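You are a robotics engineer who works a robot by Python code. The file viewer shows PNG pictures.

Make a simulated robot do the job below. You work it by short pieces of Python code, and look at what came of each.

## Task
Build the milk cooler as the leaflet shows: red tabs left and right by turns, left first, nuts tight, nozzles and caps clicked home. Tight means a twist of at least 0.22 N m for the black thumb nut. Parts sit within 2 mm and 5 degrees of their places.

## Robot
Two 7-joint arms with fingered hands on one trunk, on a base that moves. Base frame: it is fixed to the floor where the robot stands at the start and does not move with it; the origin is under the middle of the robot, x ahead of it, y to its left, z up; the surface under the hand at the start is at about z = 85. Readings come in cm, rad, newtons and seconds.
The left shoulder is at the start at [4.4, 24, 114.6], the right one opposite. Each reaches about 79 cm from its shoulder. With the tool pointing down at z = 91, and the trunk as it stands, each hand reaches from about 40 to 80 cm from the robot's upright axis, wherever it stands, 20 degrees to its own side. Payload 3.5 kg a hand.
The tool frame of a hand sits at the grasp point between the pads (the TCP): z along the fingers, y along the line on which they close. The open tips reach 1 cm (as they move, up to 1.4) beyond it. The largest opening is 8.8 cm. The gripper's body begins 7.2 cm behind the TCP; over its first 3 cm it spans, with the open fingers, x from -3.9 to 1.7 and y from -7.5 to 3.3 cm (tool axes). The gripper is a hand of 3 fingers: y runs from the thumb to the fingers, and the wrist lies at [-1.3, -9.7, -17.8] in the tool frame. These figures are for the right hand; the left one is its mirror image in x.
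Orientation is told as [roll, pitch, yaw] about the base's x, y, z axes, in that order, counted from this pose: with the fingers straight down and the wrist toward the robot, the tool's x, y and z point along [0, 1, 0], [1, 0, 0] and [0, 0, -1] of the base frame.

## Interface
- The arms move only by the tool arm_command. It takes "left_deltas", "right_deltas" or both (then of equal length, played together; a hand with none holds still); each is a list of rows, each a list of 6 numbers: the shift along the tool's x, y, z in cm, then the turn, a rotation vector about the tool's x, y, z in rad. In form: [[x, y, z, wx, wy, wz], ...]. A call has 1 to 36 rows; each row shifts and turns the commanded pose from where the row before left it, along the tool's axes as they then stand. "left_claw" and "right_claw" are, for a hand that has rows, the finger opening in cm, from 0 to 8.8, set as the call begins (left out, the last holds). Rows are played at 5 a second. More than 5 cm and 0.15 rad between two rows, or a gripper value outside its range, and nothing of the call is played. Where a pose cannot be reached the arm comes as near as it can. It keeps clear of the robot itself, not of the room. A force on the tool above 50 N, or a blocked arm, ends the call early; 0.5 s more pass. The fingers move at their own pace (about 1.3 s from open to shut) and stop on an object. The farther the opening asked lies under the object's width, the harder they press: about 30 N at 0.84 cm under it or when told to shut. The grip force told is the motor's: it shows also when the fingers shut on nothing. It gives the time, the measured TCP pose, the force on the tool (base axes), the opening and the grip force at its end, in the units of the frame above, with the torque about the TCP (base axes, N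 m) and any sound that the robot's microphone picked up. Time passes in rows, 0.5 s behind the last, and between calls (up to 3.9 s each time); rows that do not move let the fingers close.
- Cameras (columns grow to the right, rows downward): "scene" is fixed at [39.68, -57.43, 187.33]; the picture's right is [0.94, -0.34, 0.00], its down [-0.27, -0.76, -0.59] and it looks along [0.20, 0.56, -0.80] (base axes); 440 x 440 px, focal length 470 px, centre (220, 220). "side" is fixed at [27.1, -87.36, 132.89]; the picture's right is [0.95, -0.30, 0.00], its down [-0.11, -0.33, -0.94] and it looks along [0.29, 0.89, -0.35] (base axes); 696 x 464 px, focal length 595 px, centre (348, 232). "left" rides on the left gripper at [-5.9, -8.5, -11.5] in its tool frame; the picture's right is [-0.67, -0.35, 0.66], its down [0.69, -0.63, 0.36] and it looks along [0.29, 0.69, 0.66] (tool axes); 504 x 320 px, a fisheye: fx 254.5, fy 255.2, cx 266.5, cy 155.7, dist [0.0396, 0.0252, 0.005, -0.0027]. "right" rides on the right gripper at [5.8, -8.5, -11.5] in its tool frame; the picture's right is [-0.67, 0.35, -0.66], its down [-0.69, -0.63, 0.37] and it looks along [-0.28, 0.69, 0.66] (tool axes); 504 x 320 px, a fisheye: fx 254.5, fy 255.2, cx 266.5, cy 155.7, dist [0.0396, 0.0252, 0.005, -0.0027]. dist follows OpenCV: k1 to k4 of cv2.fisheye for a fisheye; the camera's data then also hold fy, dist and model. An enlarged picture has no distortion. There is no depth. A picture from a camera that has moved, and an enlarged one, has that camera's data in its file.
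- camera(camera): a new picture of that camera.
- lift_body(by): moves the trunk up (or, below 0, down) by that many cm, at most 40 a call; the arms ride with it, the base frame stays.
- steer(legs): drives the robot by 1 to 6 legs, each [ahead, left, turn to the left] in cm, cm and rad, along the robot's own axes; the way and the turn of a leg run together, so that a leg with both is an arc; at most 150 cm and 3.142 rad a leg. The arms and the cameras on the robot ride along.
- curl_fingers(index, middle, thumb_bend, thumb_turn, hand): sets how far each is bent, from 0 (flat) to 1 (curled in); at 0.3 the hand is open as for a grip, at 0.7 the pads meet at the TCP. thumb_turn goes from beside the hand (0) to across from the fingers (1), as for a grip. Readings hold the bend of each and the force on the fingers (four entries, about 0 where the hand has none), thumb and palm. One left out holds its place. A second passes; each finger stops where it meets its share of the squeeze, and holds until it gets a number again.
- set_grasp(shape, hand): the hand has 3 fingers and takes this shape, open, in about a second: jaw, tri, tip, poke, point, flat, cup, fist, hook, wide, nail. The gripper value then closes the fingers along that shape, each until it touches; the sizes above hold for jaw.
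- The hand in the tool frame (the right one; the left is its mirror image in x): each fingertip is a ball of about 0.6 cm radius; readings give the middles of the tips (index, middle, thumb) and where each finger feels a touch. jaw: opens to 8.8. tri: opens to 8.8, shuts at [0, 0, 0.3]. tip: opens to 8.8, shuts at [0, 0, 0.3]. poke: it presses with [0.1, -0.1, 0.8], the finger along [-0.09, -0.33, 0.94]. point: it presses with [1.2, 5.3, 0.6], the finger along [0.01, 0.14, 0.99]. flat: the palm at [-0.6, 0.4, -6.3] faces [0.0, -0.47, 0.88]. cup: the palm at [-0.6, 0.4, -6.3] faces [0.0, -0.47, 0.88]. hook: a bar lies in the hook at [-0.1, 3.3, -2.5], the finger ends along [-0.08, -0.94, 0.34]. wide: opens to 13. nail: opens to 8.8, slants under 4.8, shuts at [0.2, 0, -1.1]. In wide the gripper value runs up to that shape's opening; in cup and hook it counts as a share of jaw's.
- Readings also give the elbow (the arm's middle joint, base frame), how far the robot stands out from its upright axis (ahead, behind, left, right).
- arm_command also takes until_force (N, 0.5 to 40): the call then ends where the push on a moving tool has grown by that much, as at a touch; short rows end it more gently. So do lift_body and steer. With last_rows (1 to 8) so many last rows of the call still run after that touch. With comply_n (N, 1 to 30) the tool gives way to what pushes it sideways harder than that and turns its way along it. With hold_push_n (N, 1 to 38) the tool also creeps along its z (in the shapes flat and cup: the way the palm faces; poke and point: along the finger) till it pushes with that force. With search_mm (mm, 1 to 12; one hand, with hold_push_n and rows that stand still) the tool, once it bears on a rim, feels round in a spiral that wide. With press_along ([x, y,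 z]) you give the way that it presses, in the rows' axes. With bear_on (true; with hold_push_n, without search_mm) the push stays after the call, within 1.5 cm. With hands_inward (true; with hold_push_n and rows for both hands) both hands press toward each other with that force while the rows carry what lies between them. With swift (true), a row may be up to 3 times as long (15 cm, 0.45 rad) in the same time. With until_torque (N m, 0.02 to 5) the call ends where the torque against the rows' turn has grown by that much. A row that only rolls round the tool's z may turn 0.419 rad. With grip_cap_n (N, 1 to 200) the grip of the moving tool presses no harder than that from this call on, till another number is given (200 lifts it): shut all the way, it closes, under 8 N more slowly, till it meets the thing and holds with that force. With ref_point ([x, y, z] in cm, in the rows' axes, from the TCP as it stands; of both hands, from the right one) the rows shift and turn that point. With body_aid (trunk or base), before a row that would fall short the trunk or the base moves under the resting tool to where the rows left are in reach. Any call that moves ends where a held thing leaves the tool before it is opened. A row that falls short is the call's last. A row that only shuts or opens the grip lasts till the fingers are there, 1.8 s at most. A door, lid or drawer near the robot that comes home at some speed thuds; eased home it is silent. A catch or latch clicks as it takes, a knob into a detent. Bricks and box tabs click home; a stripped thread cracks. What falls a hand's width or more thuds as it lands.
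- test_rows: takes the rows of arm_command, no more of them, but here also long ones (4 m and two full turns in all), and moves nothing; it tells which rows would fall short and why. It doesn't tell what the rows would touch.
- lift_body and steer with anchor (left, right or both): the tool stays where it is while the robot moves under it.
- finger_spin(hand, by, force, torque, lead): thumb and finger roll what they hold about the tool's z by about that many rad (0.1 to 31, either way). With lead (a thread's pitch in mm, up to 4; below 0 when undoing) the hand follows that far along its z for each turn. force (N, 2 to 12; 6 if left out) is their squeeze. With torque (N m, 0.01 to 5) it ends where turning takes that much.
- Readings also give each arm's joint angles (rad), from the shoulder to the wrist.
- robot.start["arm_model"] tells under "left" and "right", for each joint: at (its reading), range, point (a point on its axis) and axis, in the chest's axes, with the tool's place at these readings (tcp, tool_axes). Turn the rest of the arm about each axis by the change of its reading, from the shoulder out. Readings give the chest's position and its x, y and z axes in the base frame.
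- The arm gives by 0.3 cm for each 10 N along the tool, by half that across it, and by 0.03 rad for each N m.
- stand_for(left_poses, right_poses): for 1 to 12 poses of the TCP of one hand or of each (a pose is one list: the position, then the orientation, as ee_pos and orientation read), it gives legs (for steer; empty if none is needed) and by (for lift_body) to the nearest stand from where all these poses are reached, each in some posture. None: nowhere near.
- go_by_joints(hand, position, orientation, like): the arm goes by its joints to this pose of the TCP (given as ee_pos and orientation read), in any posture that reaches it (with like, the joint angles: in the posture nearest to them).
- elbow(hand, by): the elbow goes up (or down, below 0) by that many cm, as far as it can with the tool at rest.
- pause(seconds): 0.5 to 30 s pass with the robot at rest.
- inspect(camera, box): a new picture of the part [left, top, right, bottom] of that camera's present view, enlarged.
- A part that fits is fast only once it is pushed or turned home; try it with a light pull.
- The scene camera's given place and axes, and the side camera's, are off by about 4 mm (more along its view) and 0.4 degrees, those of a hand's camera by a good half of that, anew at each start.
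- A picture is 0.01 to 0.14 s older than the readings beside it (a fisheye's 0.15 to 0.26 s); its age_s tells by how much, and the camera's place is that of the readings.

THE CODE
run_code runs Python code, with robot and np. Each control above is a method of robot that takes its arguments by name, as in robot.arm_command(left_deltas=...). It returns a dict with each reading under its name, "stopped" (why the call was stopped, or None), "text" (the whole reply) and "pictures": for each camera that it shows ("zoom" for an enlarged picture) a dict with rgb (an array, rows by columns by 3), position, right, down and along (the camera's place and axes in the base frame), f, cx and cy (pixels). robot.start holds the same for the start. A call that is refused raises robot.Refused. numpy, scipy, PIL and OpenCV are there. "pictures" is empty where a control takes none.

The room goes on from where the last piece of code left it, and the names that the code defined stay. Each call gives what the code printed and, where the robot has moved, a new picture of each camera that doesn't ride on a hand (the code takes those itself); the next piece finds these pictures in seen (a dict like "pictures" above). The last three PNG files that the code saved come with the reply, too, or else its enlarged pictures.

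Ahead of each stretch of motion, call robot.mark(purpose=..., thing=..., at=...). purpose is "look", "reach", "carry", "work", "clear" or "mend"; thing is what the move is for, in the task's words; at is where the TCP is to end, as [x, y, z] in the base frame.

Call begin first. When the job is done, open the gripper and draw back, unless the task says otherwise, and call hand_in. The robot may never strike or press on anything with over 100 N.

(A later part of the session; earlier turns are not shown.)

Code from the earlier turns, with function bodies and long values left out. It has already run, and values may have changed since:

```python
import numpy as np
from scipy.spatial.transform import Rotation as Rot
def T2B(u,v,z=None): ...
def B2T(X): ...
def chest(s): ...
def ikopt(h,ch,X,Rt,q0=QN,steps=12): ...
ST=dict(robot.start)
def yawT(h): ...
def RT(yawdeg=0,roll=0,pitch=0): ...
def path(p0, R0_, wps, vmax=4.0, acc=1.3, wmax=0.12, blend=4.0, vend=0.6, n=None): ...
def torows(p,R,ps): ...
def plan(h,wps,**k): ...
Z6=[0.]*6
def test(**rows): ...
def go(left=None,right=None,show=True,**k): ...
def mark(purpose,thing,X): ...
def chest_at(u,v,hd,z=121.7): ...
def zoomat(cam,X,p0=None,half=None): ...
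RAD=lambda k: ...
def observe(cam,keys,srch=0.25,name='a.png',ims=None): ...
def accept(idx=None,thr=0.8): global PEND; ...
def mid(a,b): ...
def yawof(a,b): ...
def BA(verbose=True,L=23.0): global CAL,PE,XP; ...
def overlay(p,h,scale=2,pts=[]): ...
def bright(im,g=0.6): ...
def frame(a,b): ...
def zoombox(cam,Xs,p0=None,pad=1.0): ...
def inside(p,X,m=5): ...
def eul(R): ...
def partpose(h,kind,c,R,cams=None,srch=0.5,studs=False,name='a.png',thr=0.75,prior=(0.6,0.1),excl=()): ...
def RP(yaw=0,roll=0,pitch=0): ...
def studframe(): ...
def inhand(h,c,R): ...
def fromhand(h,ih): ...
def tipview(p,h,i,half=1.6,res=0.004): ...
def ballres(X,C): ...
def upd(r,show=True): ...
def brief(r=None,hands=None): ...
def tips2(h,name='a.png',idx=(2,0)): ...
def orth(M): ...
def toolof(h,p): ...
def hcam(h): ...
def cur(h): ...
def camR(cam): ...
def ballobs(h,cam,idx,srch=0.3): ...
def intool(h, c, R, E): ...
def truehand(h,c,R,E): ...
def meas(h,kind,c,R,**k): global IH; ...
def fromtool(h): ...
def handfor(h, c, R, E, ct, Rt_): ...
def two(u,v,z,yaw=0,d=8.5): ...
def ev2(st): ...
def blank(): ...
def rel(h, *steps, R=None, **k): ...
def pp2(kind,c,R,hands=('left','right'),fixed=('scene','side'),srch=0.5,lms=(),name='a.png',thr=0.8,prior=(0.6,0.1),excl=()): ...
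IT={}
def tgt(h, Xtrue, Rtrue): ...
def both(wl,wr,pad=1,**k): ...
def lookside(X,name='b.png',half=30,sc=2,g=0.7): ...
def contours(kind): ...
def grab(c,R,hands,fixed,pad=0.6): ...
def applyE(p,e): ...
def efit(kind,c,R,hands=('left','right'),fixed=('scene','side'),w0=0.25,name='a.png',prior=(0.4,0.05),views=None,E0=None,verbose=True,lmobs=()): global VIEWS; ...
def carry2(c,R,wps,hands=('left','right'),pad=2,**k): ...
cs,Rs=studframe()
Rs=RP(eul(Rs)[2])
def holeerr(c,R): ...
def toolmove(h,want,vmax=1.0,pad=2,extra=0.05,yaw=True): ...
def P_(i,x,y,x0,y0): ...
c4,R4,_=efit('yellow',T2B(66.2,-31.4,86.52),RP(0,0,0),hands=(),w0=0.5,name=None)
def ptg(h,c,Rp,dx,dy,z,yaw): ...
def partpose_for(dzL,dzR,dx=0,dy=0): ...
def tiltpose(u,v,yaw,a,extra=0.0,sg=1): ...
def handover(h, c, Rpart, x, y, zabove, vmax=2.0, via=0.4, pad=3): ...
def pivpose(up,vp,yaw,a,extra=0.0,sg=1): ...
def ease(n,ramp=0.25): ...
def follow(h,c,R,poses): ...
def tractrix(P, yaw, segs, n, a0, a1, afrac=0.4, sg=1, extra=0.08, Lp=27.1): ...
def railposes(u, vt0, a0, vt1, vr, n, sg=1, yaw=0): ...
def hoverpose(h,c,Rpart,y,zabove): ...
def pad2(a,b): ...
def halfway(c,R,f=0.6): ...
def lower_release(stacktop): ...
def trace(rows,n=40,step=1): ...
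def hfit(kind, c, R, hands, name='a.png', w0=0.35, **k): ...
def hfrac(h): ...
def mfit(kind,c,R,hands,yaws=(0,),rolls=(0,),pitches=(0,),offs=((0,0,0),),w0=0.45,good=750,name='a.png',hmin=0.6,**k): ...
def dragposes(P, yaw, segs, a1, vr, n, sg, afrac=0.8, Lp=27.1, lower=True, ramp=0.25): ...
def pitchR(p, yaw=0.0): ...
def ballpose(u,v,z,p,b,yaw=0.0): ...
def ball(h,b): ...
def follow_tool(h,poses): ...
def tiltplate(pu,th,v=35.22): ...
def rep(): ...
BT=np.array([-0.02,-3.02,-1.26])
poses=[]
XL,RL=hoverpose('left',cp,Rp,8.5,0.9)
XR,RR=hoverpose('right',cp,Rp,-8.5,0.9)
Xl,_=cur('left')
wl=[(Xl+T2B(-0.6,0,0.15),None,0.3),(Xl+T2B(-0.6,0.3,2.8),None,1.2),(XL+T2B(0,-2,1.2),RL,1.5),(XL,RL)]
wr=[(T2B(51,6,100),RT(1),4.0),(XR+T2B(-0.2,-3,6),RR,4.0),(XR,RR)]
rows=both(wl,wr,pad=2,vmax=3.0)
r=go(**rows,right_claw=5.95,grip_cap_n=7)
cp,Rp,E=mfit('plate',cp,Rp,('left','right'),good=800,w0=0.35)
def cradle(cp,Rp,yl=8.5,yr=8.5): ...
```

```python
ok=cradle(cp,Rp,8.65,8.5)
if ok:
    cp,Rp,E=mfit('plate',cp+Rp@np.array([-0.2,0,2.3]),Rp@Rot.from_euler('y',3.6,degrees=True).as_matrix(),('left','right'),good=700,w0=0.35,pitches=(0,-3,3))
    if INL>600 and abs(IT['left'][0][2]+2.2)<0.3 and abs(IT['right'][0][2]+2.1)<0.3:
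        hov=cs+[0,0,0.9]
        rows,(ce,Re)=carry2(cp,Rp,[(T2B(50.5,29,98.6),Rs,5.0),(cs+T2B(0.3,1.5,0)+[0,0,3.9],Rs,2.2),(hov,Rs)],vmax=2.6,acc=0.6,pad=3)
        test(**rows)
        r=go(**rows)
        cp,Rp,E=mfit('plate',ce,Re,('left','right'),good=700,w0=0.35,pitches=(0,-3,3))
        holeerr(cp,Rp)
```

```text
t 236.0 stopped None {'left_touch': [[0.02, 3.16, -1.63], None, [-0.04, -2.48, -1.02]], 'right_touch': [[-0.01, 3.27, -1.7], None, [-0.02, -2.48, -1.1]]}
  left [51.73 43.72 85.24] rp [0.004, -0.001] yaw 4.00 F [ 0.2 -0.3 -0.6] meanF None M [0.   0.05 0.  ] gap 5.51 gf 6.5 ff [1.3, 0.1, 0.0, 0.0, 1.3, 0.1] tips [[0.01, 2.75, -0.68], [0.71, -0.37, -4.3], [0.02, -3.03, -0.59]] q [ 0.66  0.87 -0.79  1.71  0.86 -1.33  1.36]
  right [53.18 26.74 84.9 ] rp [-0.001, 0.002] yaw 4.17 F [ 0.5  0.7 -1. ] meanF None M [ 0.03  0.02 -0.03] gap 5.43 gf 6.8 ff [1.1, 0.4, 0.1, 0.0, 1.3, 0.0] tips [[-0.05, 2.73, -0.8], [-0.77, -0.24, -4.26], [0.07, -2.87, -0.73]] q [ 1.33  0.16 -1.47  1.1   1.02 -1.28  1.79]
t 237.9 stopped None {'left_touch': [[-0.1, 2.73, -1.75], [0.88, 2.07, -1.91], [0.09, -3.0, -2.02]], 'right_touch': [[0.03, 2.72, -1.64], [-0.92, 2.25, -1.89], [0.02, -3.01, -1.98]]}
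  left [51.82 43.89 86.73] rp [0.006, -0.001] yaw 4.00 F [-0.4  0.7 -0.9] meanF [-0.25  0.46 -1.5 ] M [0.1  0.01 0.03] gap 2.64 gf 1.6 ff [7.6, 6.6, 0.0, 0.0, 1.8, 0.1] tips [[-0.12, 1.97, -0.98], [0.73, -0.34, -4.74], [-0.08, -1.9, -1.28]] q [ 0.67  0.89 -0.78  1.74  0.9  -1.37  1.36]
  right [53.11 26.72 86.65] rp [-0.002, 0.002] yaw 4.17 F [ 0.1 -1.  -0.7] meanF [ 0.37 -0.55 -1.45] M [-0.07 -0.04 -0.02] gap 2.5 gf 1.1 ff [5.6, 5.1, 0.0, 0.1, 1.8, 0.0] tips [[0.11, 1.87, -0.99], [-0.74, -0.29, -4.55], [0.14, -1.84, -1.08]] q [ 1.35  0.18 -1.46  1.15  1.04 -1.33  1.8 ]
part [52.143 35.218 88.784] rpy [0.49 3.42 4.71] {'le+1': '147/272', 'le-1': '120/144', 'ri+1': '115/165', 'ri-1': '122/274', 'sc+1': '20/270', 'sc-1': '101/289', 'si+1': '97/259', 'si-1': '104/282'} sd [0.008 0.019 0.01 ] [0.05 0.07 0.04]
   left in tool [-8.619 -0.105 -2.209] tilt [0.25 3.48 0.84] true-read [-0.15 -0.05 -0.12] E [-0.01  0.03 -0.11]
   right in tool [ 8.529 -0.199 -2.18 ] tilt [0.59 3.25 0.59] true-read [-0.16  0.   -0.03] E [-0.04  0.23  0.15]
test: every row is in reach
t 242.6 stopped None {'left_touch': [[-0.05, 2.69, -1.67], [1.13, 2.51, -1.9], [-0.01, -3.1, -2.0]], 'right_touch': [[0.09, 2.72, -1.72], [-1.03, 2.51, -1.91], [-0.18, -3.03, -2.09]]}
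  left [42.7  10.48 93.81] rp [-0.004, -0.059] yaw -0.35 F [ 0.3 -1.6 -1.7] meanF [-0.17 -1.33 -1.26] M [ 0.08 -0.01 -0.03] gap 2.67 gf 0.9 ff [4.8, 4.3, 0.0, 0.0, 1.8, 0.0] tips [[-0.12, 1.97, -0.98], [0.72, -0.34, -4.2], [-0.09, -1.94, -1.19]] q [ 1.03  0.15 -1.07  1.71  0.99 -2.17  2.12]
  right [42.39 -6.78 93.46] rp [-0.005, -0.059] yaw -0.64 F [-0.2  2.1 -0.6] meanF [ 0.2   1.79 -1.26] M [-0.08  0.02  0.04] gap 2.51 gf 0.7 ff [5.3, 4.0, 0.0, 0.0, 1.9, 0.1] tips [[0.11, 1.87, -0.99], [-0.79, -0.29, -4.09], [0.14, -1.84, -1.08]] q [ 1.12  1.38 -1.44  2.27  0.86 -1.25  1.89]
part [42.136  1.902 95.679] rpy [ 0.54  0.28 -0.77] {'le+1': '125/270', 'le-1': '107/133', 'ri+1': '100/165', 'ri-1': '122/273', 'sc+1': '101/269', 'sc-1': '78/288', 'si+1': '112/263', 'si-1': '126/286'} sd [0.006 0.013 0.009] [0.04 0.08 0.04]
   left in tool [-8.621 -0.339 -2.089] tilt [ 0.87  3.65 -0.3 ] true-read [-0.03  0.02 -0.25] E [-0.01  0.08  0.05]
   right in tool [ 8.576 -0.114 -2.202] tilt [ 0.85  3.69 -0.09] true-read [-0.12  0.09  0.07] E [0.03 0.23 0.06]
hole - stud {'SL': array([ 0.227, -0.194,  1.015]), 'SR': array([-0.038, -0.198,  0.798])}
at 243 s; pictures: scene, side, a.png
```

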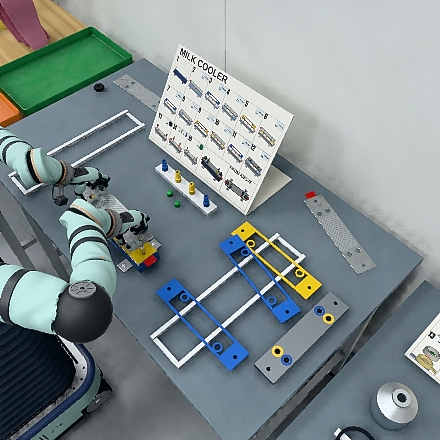

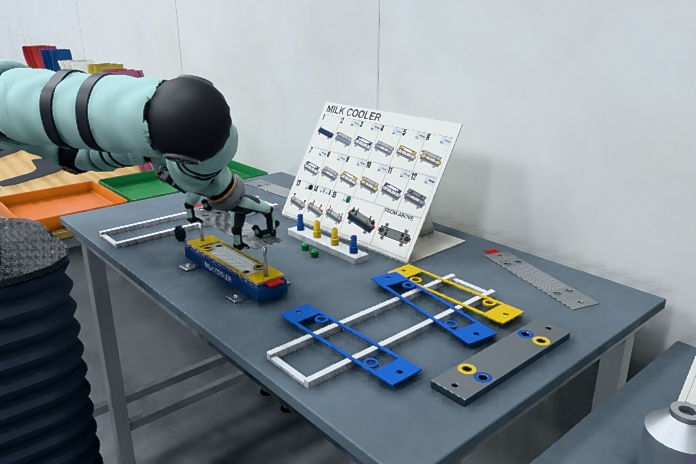

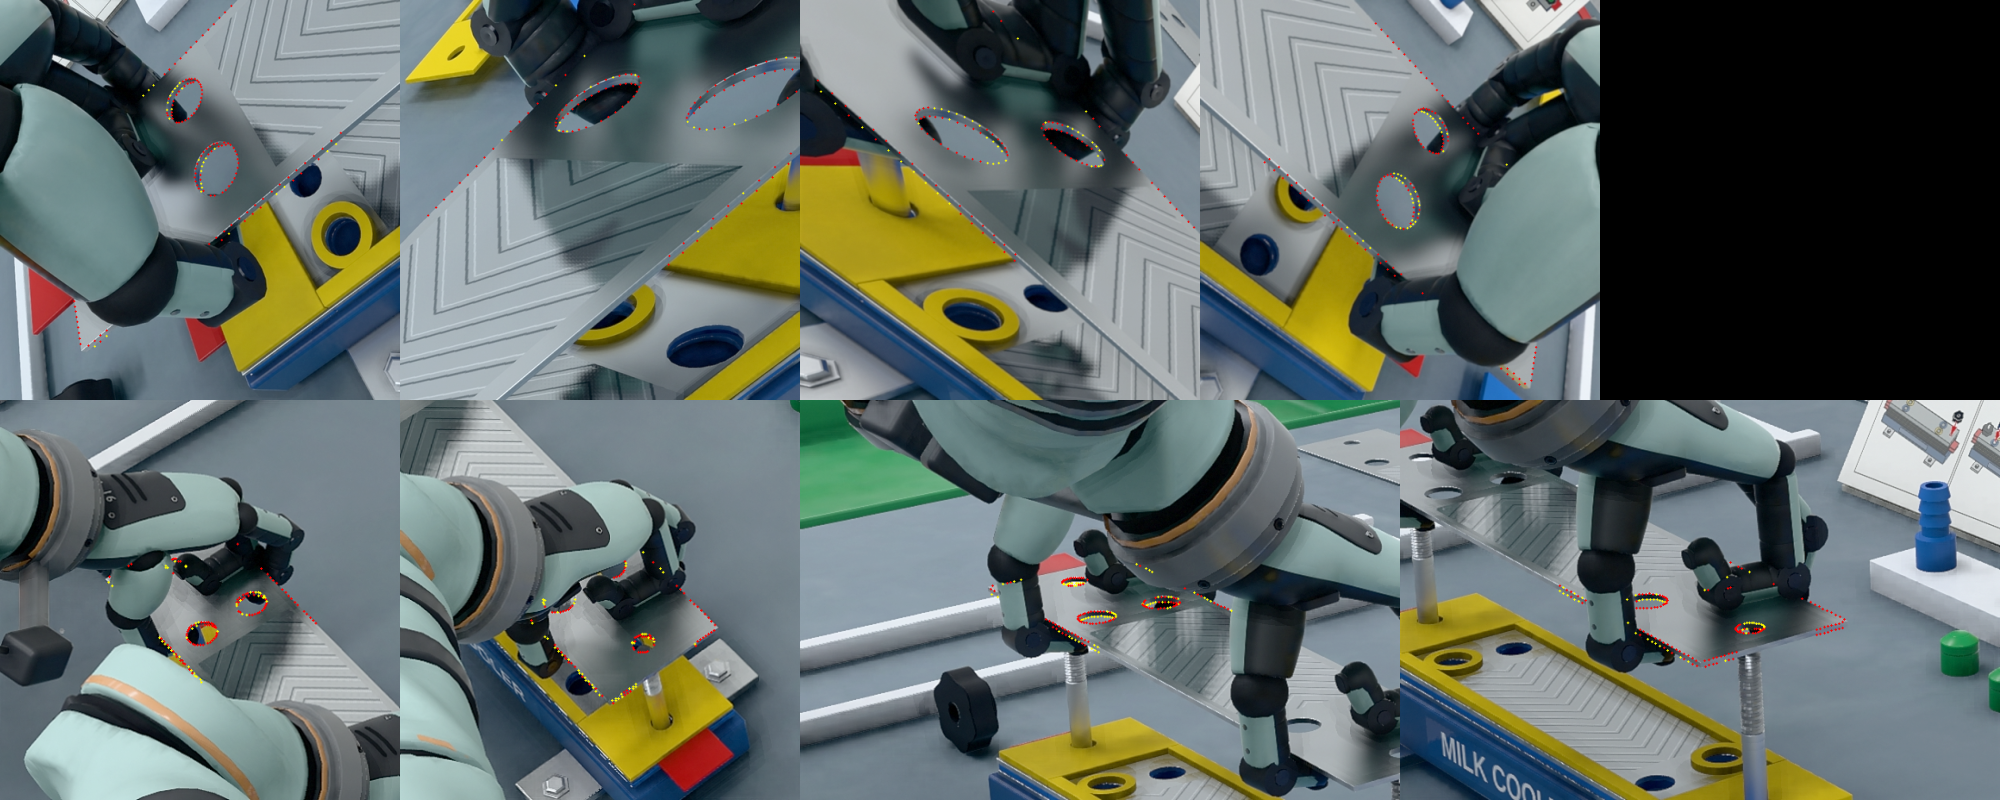

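```python
def insert2(kind,c,R,hands,tol=0.12,hover=0.5,thk=0.2,maxit=2):
    for i in range(maxit+1):
        o=holeerr(c,R);err=max(np.hypot(*o['SL'][:2]),np.hypot(*o['SR'][:2]))
        if err<tol: break
        if i==maxit: return c,R,False
        c1,R1=halfway(c,R,0.8)
        rows,(ce,Re)=carry2(c,R,[(c1+[0,0,thk+0.35],R1)],hands=hands,vmax=0.35,acc=0.4,pad=2)
        go(**rows,show=False)
        c,R,E=mfit(kind,ce,Re,hands,good=700,w0=0.35)
    c1,R1=halfway(c,R,0.4)
    rows,(ce,Re)=carry2(c,R,[(c1+[0,0,thk+0.2],R1,0.05),(c1-[0,0,0.9],R1)],hands=hands,vmax=0.35,acc=0.4,pad=2)
    r=go(**rows,until_force=3.5)
    c,R,E=mfit(kind,ce,Re,hands,good=700,w0=0.35,offs=((0,0,0),(0,0,0.6)),rolls=(0,3,-3))
    o=holeerr(c,R)
    return c,R,(o['SL'][2]<-0.3 and o['SR'][2]<-0.3 and not r['stopped'])
cp,Rp,ok=insert2('plate',cp,Rp,('left','right'));print(ok)
```

```text
hole - stud {'SL': array([ 0.227, -0.194,  1.015]), 'SR': array([-0.038, -0.198,  0.798])}
part [42.055  2.167 95.32 ] rpy [-0.28  0.06 -0.36] {'le+1': '139/271', 'le-1': '99/133', 'ri+1': '98/167', 'ri-1': '118/273', 'sc+1': '93/269', 'sc-1': '89/289', 'si+1': '107/262', 'si-1': '112/285'} sd [0.006 0.013 0.009] [0.04 0.08 0.04]
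   left in tool [-8.619 -0.32  -2.112] tilt [ 0.69  3.76 -0.27] true-read [-0.02  0.07 -0.08] E [ 0.05 -0.02  0.08]
   right in tool [ 8.587 -0.114 -2.142] tilt [ 0.41  3.56 -0.24] true-read [-0.27  0.   -0.  ] E [0.02 0.09 0.02]
hole - stud {'SL': array([0.062, 0.072, 0.492]), 'SR': array([-0.036,  0.066,  0.604])}
t 245.7 stopped None {'left_touch': [[-0.07, 2.7, -1.71], [1.03, 2.51, -1.98], [0.03, -3.14, -2.0]], 'right_touch': [[0.1, 2.76, -1.78], [-1.0, 2.48, -1.89], [-0.07, -3.09, -2.16]]}
  left [42.65 10.66 91.8 ] rp [-0.008, -0.069] yaw -0.01 F [-0.4  0.7 -1.2] meanF [ 0.11  0.2  -1.34] M [0.04 0.01 0.01] gap 2.67 gf 0.8 ff [4.4, 3.8, 0.1, 0.0, 1.6, 0.0] tips [[-0.12, 1.97, -0.98], [0.72, -0.34, -4.2], [-0.09, -1.94, -1.19]] q [ 1.02  0.16 -1.12  1.7   0.94 -2.11  2.13]
  right [42.37 -6.34 91.77] rp [-0.013, -0.064] yaw -0.07 F [ 0.3 -1.2 -1.5] meanF [ 0.19 -0.28 -1.13] M [-0.    0.02 -0.04] gap 2.51 gf 0.3 ff [5.2, 4.1, 0.1, 0.1, 1.9, 0.0] tips [[0.11, 1.87, -0.99], [-0.79, -0.29, -4.09], [0.14, -1.84, -1.08]] q [ 1.08  1.34 -1.44  2.24  0.8  -1.25  1.9 ]
part [42.078  2.198 93.826] rpy [ 0.14 -0.03 -0.21] {'le+1': '125/271', 'le-1': '106/135', 'ri+1': '107/166', 'ri-1': '114/274', 'sc+1': '91/269', 'sc-1': '74/288', 'si+1': '91/263', 'si-1': '116/286'} sd [0.006 0.014 0.009] [0.04 0.08 0.04]
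   left in tool [-8.597 -0.284 -2.115] tilt [ 0.62  3.95 -0.15] true-read [-0.13  0.12 -0.14] E [ 0.06  0.04 -0.01]
   right in tool [ 8.577 -0.143 -2.218] tilt [ 0.81  3.56 -0.06] true-read [-0.03 -0.07 -0.05] E [0.04 0.06 0.06]
hole - stud {'SL': array([ 0.057,  0.103, -0.918]), 'SR': array([ 0.017,  0.096, -0.974])}
True
at 246 s; pictures: scene, side, a.png
```

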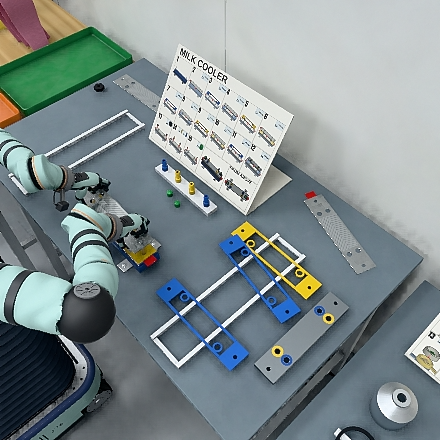

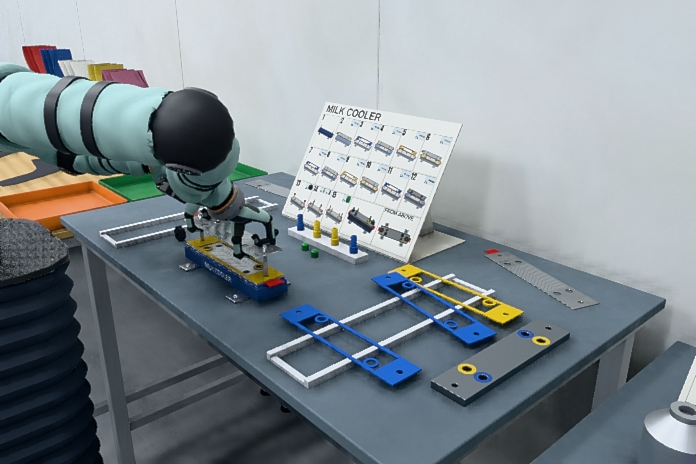

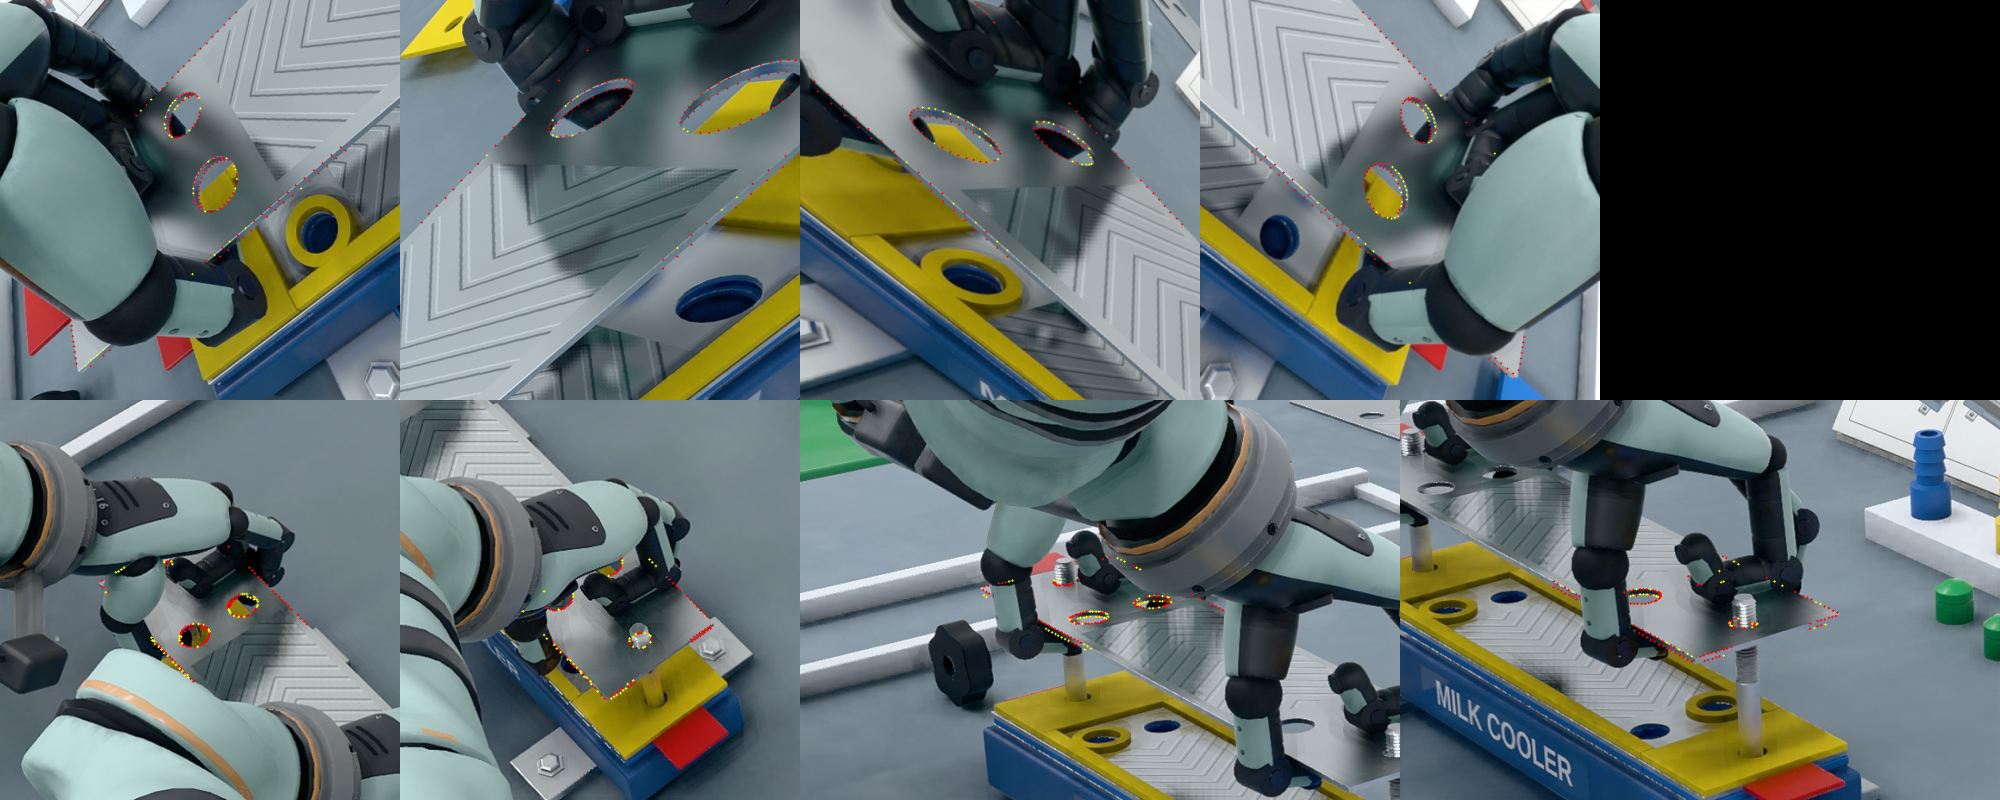

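```python
r=lower_release(89.05)
cp,Rp,E=mfit('plate',np.r_[cs[:2],89.25],Rs,('left','right'),good=700,w0=0.3)
holeerr(cp,Rp)
cB,RB,_=mfit('blue',T2B(58.4,-31.7,86.52),RP(-6,0,0),(),good=550,w0=0.5,yaws=(0,-2,2,-4),name='b.png')
cY2,RY2,_=mfit('yellow',c4,R4,(),good=550,w0=0.5,name=None)
```

```text
t 247.2 stopped None {'left_touch': [[-0.15, 2.63, -1.68], [1.01, 2.52, -1.84], [0.06, -3.11, -2.14]], 'right_touch': [[0.04, 2.74, -1.66], [-1.04, 2.55, -1.89], [-0.09, -3.09, -2.11]]}
  left [42.57 10.59 89.44] rp [-0.009, -0.067] yaw -0.01 F [-1.8 -0.2 -0.2] meanF None M [ 0.05 -0.02  0.02] gap 2.67 gf 0.5 ff [4.2, 3.5, 0.0, 0.1, 1.4, 0.0] tips [[-0.12, 1.97, -0.98], [0.7, -0.28, -4.06], [-0.09, -1.94, -1.19]] q [ 1.    0.17 -1.17  1.66  0.88 -2.02  2.11]
  right [42.42 -6.35 89.57] rp [-0.013, -0.064] yaw -0.07 F [ 0.7 -0.7 -1.1] meanF None M [-0.03  0.01  0.  ] gap 2.51 gf 0.6 ff [5.4, 4.4, 0.0, 0.0, 2.1, 0.0] tips [[0.11, 1.87, -0.99], [-0.79, -0.29, -4.09], [0.14, -1.84, -1.08]] q [ 1.03  1.3  -1.45  2.2   0.74 -1.23  1.92]
t 249.4 stopped None {}
  left [42.56 10.56 89.48] rp [-0.007, -0.071] yaw -0.01 F [ 0.4 -0.9 -0.1] meanF [ 0.05  0.03 -0.34] M [ 0.01 -0.04  0.  ] gap 7.27 gf 0.1 ff [0.0, 0.0, 0.0, 0.1, 0.1, 0.0] tips [[0.07, 4.19, 0.38], [0.71, -0.36, -4.0], [0.09, -4.28, 0.29]] q [ 1.    0.17 -1.17  1.66  0.88 -2.02  2.11]
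  right [42.32 -6.39 89.61] rp [-0.012, -0.062] yaw -0.12 F [-0.9  0.6 -0.5] meanF [ 0.11  0.04 -0.31] M [0.04 0.01 0.  ] gap 7.19 gf 0.0 ff [0.1, 0.1, 0.0, 0.1, 0.1, 0.1] tips [[0.02, 4.22, 0.28], [-0.75, -0.3, -3.94], [0.03, -4.37, 0.36]] q [ 1.03  1.31 -1.45  2.21  0.73 -1.23  1.92]
part [42.084  2.173 89.247] rpy [ 0.01  0.05 -0.24] {'le+1': '164/272', 'le-1': '125/151', 'ri+1': '172/235', 'ri-1': '164/274', 'sc+1': '122/269', 'sc-1': '127/287', 'si+1': '156/265', 'si-1': '206/287'} sd [0.005 0.012 0.008] [0.04 0.07 0.03]
   left in tool [-8.57  -0.468  0.219] tilt [ 0.52  3.97 -0.23] true-read [-0.03  0.18 -0.06] E [ 0.06 -0.07  0.01]
   right in tool [ 8.528 -0.233  0.27 ] tilt [ 0.63  3.66 -0.18] true-read [-0.03  0.04  0.01] E [-0.14  0.17  0.07]
hole - stud {'SL': array([ 0.068,  0.078, -5.523]), 'SR': array([ 0.016,  0.072, -5.528])}
part [ 58.368 -32.04   86.645] rpy [ 1.4   4.15 -3.78] {'sc+1': '11/239', 'sc-1': '60/279', 'si+1': '37/235', 'si-1': '135/277'} sd [0.017 0.017 0.015] [0.08 0.2  0.1 ]
part [ 66.17  -31.418  86.521] rpy [-0.03  0.15 -0.11] {'sc+1': '155/240', 'sc-1': '187/279', 'si+1': '153/235', 'si-1': '228/276'} sd [0.006 0.009 0.008] [0.05 0.11 0.04]
at 249 s; pictures: scene, side, a.png, b.png
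```

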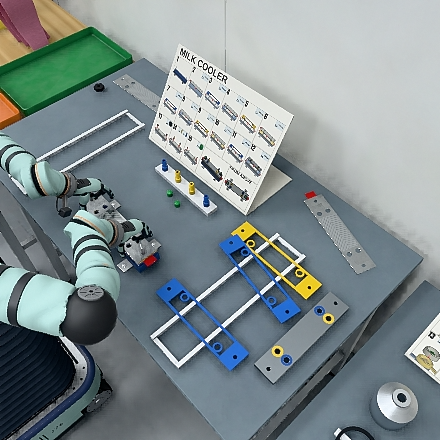

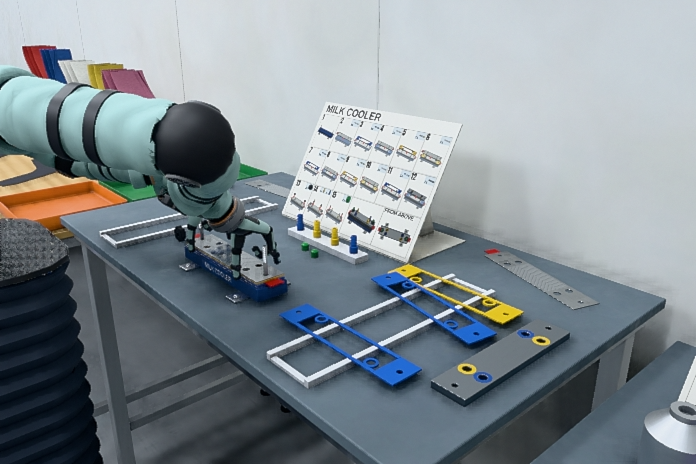

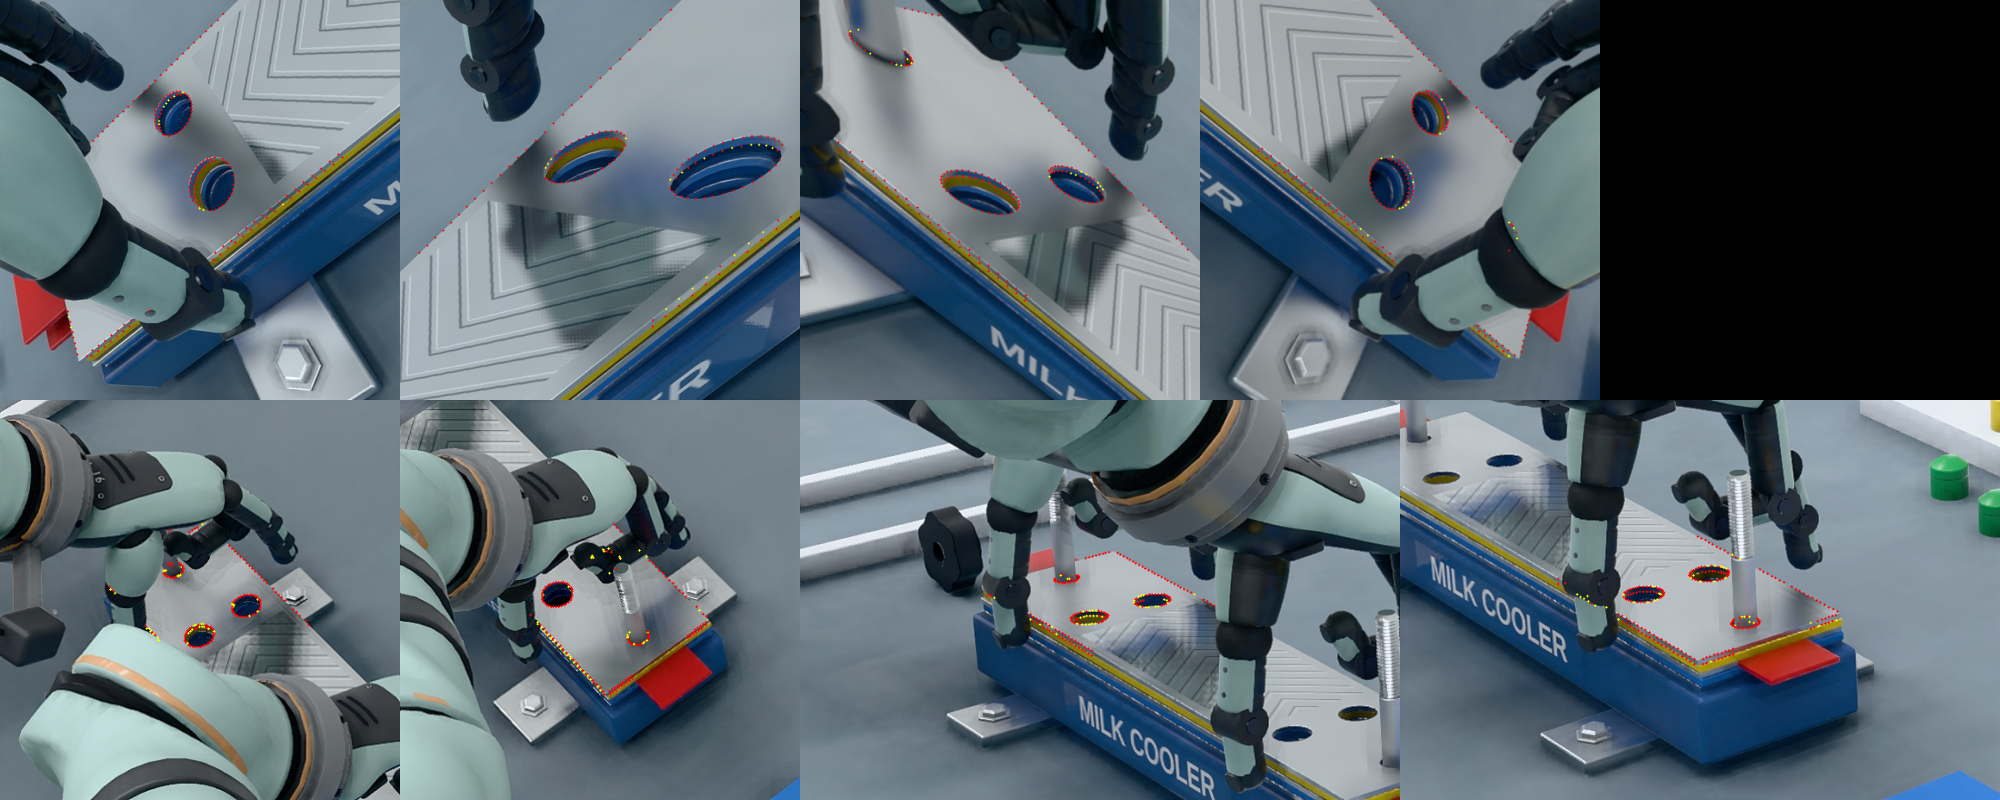

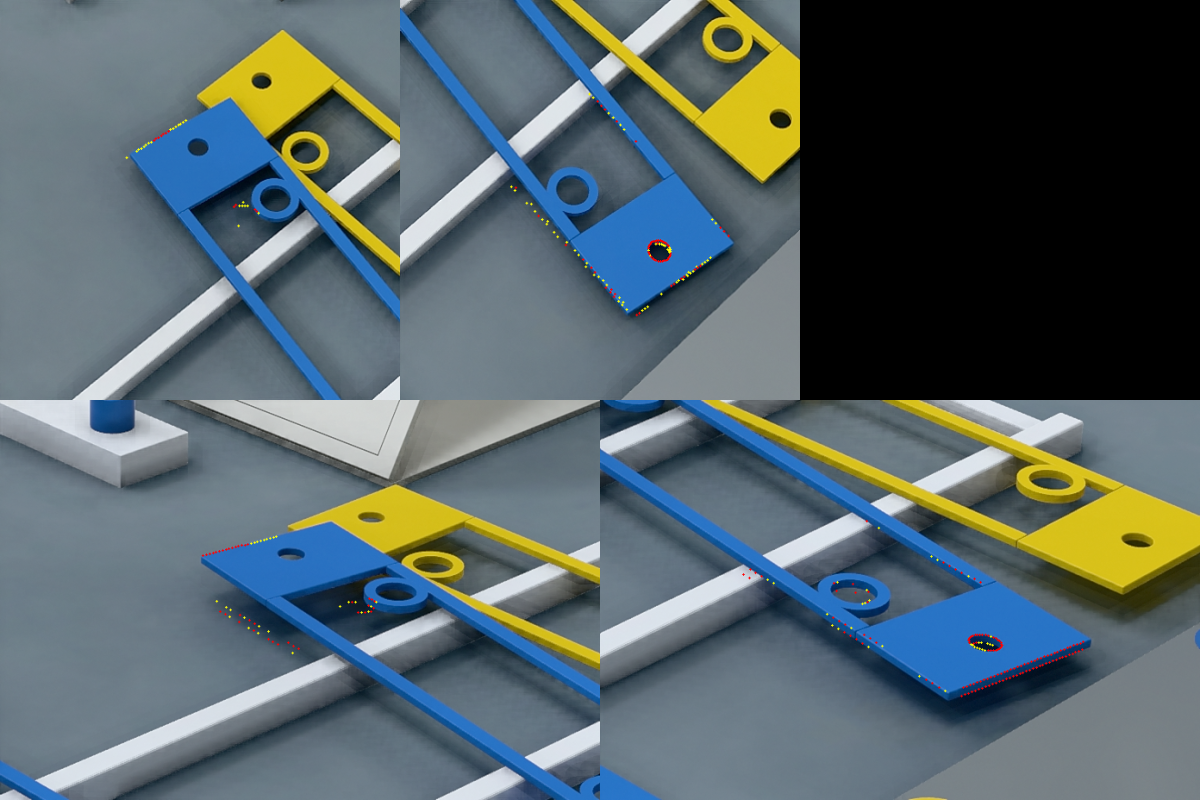

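```python
cB,RB,_=mfit('blue',T2B(59.6,-31.8,86.6),RP(-9,0,0),(),good=600,w0=0.5,yaws=(0,-1.5,1.5),rolls=(1,0),offs=((0,0,0),(0.5,0,0),(-0.5,0,0)),name='b.png')
XR=cB+RB@np.array([-2.6,0,0])+[0,0,1.6];RR=RT(eul(RB)[2])
XL=T2B(56,36,99);RL=RT(0)
print(B2T(XR))
print(ikopt('right',chest(ST),XR-[0,0,1.5],RR))
```

```text
part [ 59.374 -32.149  86.61 ] rpy [ 1.24  0.36 -8.88] {'sc+1': '163/240', 'sc-1': '175/279', 'si+1': '200/237', 'si-1': '259/278'} sd [0.006 0.008 0.007] [0.04 0.11 0.03]
[ 56.80500511 -31.74753477  88.2263968 ]
(array([ 1.04729872,  1.21651355, -1.43218498,  1.0635016 ,  1.62347864,
       -0.51960015,  0.50954126]), np.float64(0.6135015996866324))
at 249 s; pictures: b.png
```

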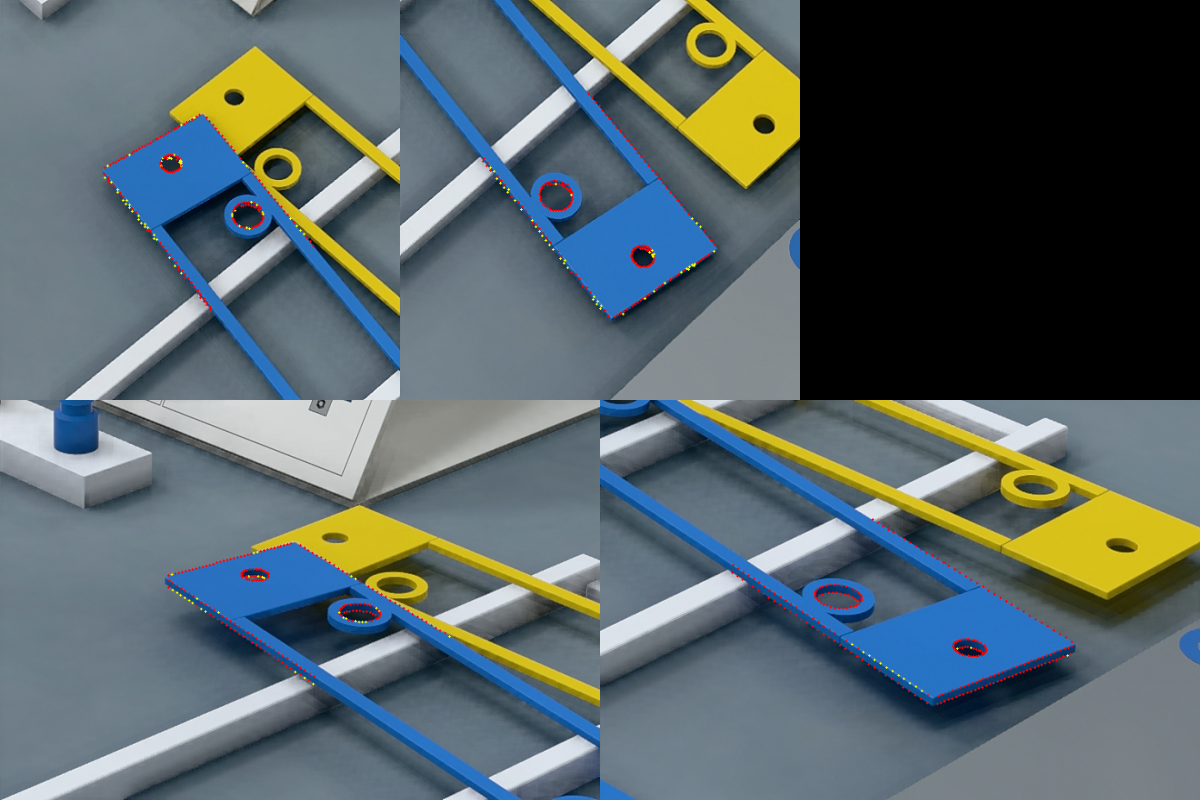

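```python
r=go(left=rel('left',(0,0,7.2),vmax=3.2),right=rel('right',(0,0,7.2),vmax=3.2),show=False)
upd(robot.set_grasp(shape='tip',hand='right'),False)
RR=RT(eul(RB)[2]-1.5)
mark('reach','blue gasket',XR-[0,0,1.5])
rows=both([(T2B(46,20,99),RT(0),4.0),(XL,RL)],[(XR+T2B(-3,6,9.0),RR,6.0),(XR,RR)],pad=2,vmax=3.2)
test(**rows)
r=go(**rows,left_claw=3.2,right_claw=1.6,show=False)
ACT=['right']
cg,Rg,E=mfit('blue',cB,RB,('right',),good=700,w0=0.35)
def barpinch(kind,cg,Rg,side):
    r=go(right=toolmove('right',[0.06,-2.6*side,0.12],vmax=1.0,pad=2,extra=0,yaw=False),show=False)
    cg,Rg,E=mfit(kind,cg,Rg,('right',),good=700,w0=0.35)
    d=IT['right'][0]-[0.06,-2.6*side,0.12]
    if abs(d[2])>0.1 or abs(d[0])>0.15 or abs(d[1])>0.25:
        go(right=[list(d*0.8)+[0,0,0],Z6],show=False)
        cg,Rg,E=mfit(kind,cg,Rg,('right',),good=700,w0=0.35)
    r=go(right=[Z6]*2,right_claw=0,grip_cap_n=7)
    t=r.get('right_touch')
    ok=bool(t and t[0] and t[2] and 0.35<r['right_finger_gap']<0.75 and abs(t[0][2]-0.25)<0.25 and abs(t[2][2]-0.25)<0.25)
    if ok:
        mark('carry',kind+' gasket',cs+T2B(2.6*side,0,-5))
        r=go(right=rel('right',(0,0,2.2),vmax=1.5)+[Z6]*2)
        cg,Rg,E=mfit(kind,cg+[0,0,2.1],Rg,('right',),good=700,w0=0.45,pitches=(0,-5,5),rolls=(0,2,-2),yaws=(0,1.5))
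    return cg,Rg,ok
cg,Rg,ok=barpinch('blue',cg,Rg,-1);print(ok)
```

```text
test: every row is in reach
part [ 59.37  -32.152  86.612] rpy [ 1.24  0.31 -8.87] {'ri+1': '212/240', 'ri-1': '161/242', 'sc+1': '104/240', 'sc-1': '148/279', 'si+1': '155/237', 'si-1': '262/278'} sd [0.006 0.009 0.008] [0.03 0.09 0.03]
   right in tool [-0.031  2.647  1.745] tilt [1.04 0.58 1.38] true-read [-0.1  -0.08  0.01] E [-0.    0.15  0.1 ]
part [ 59.373 -32.15   86.611] rpy [ 1.24  0.35 -8.87] {'ri+1': '208/240', 'ri-1': '173/242', 'sc+1': '131/240', 'sc-1': '156/279', 'si+1': '153/237', 'si-1': '257/278'} sd [0.006 0.009 0.008] [0.03 0.09 0.03]
   right in tool [-1.000e-03  2.595e+00  3.200e-02] tilt [1.06 0.55 1.34] true-read [-0.09  0.01 -0.12] E [-0.02  0.14  0.02]
t 257.3 stopped None {}
  right [ 56.91 -31.69  86.74] rp [0.002, -0.004] yaw -10.26 F [-0.1  0.   0.4] meanF [0.02 0.13 0.1 ] M [ 0.03 -0.01  0.03] gap 0.33 gf 0.1 ff [0.0, 0.0, 0.0, 0.0, 0.0, 0.0] tips [[0.21, 0.32, 0.22], [-0.69, -0.37, -4.22], [0.04, -0.53, 0.09]] q [ 1.05  1.22 -1.44  1.08  1.58 -0.51  0.58]
False
at 257 s; pictures: scene, side, a.png
```

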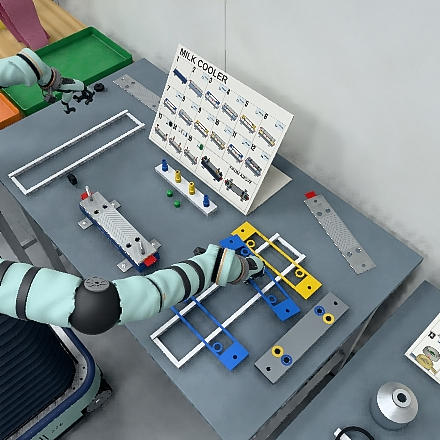

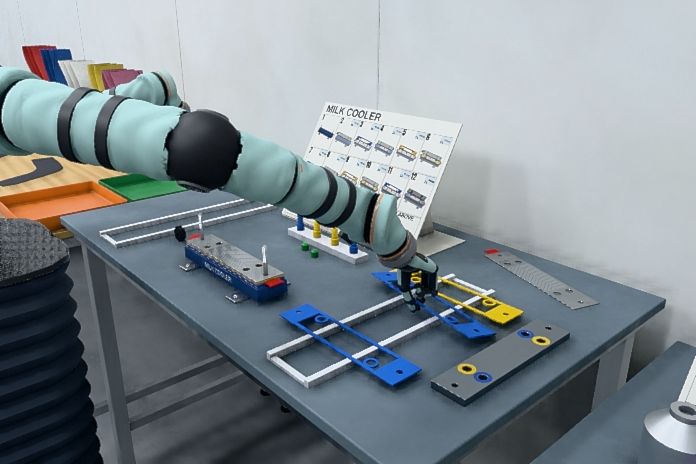

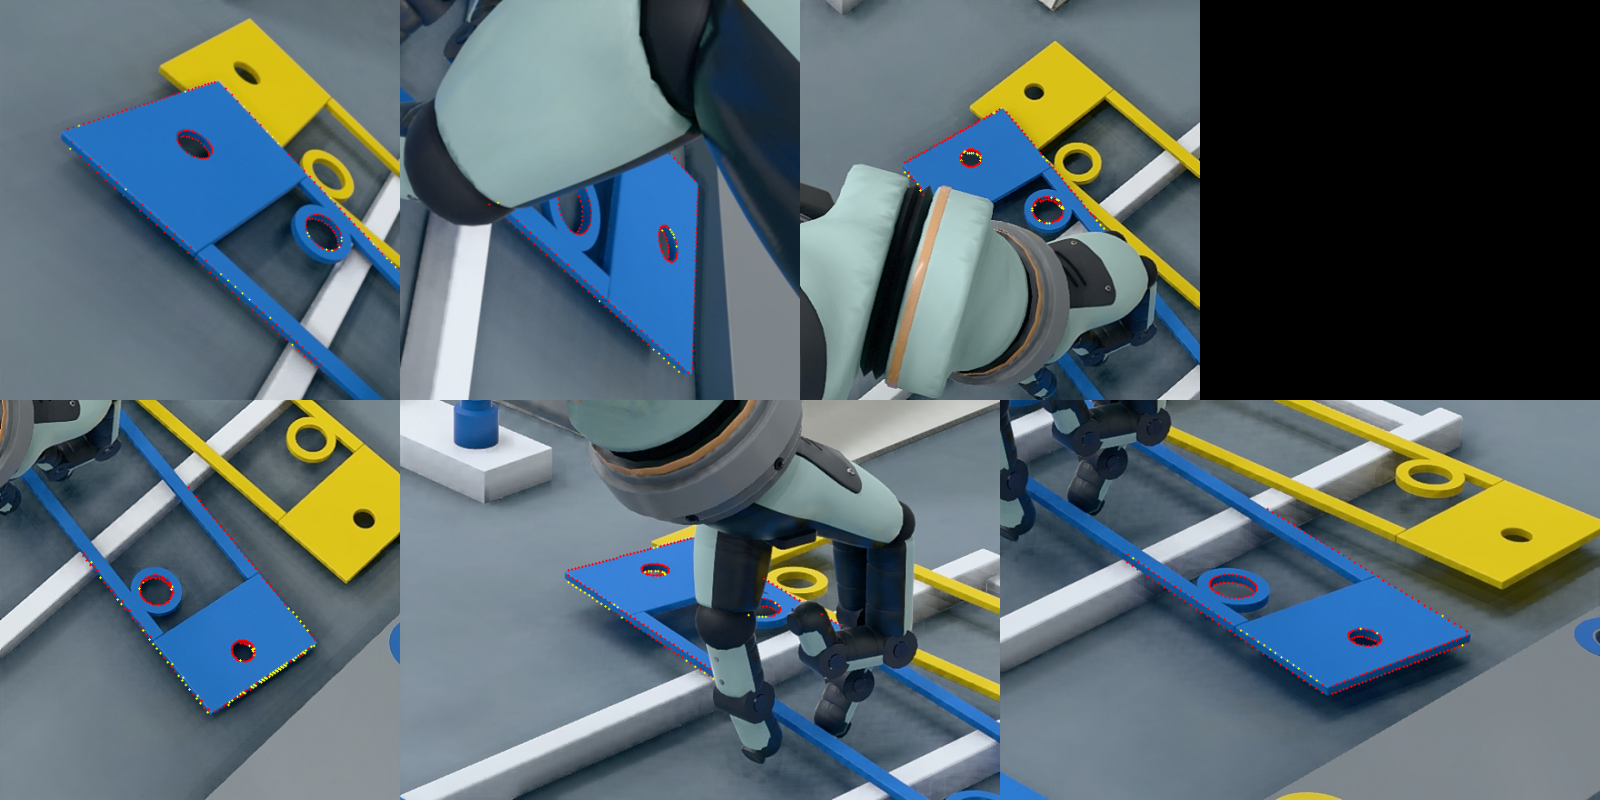

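```python
cg,Rg,E=mfit('blue',cg+[0,0,0.3],Rg,('right',),good=700,w0=0.45,pitches=(0,6,12),yaws=(0,2,-2),rolls=(0,-2,2))
X,Rh=cur('right');lookside(X,'b.png',24,2,0.6)
```

```text
part [ 59.403 -32.153  87.142] rpy [ 1.17 10.96 -8.71] {'ri+1': '169/239', 'ri-1': '159/238', 'sc+1': '126/240', 'sc-1': '184/280', 'si+1': '125/229', 'si-1': '229/273'} sd [0.006 0.009 0.008] [0.03 0.08 0.03]
   right in tool [-0.016  2.625 -0.484] tilt [ 1.01 11.14  1.44] true-read [-0.09  0.02 -0.09] E [-0.02  0.15  0.04]
at 257 s; pictures: a.png, b.png
```

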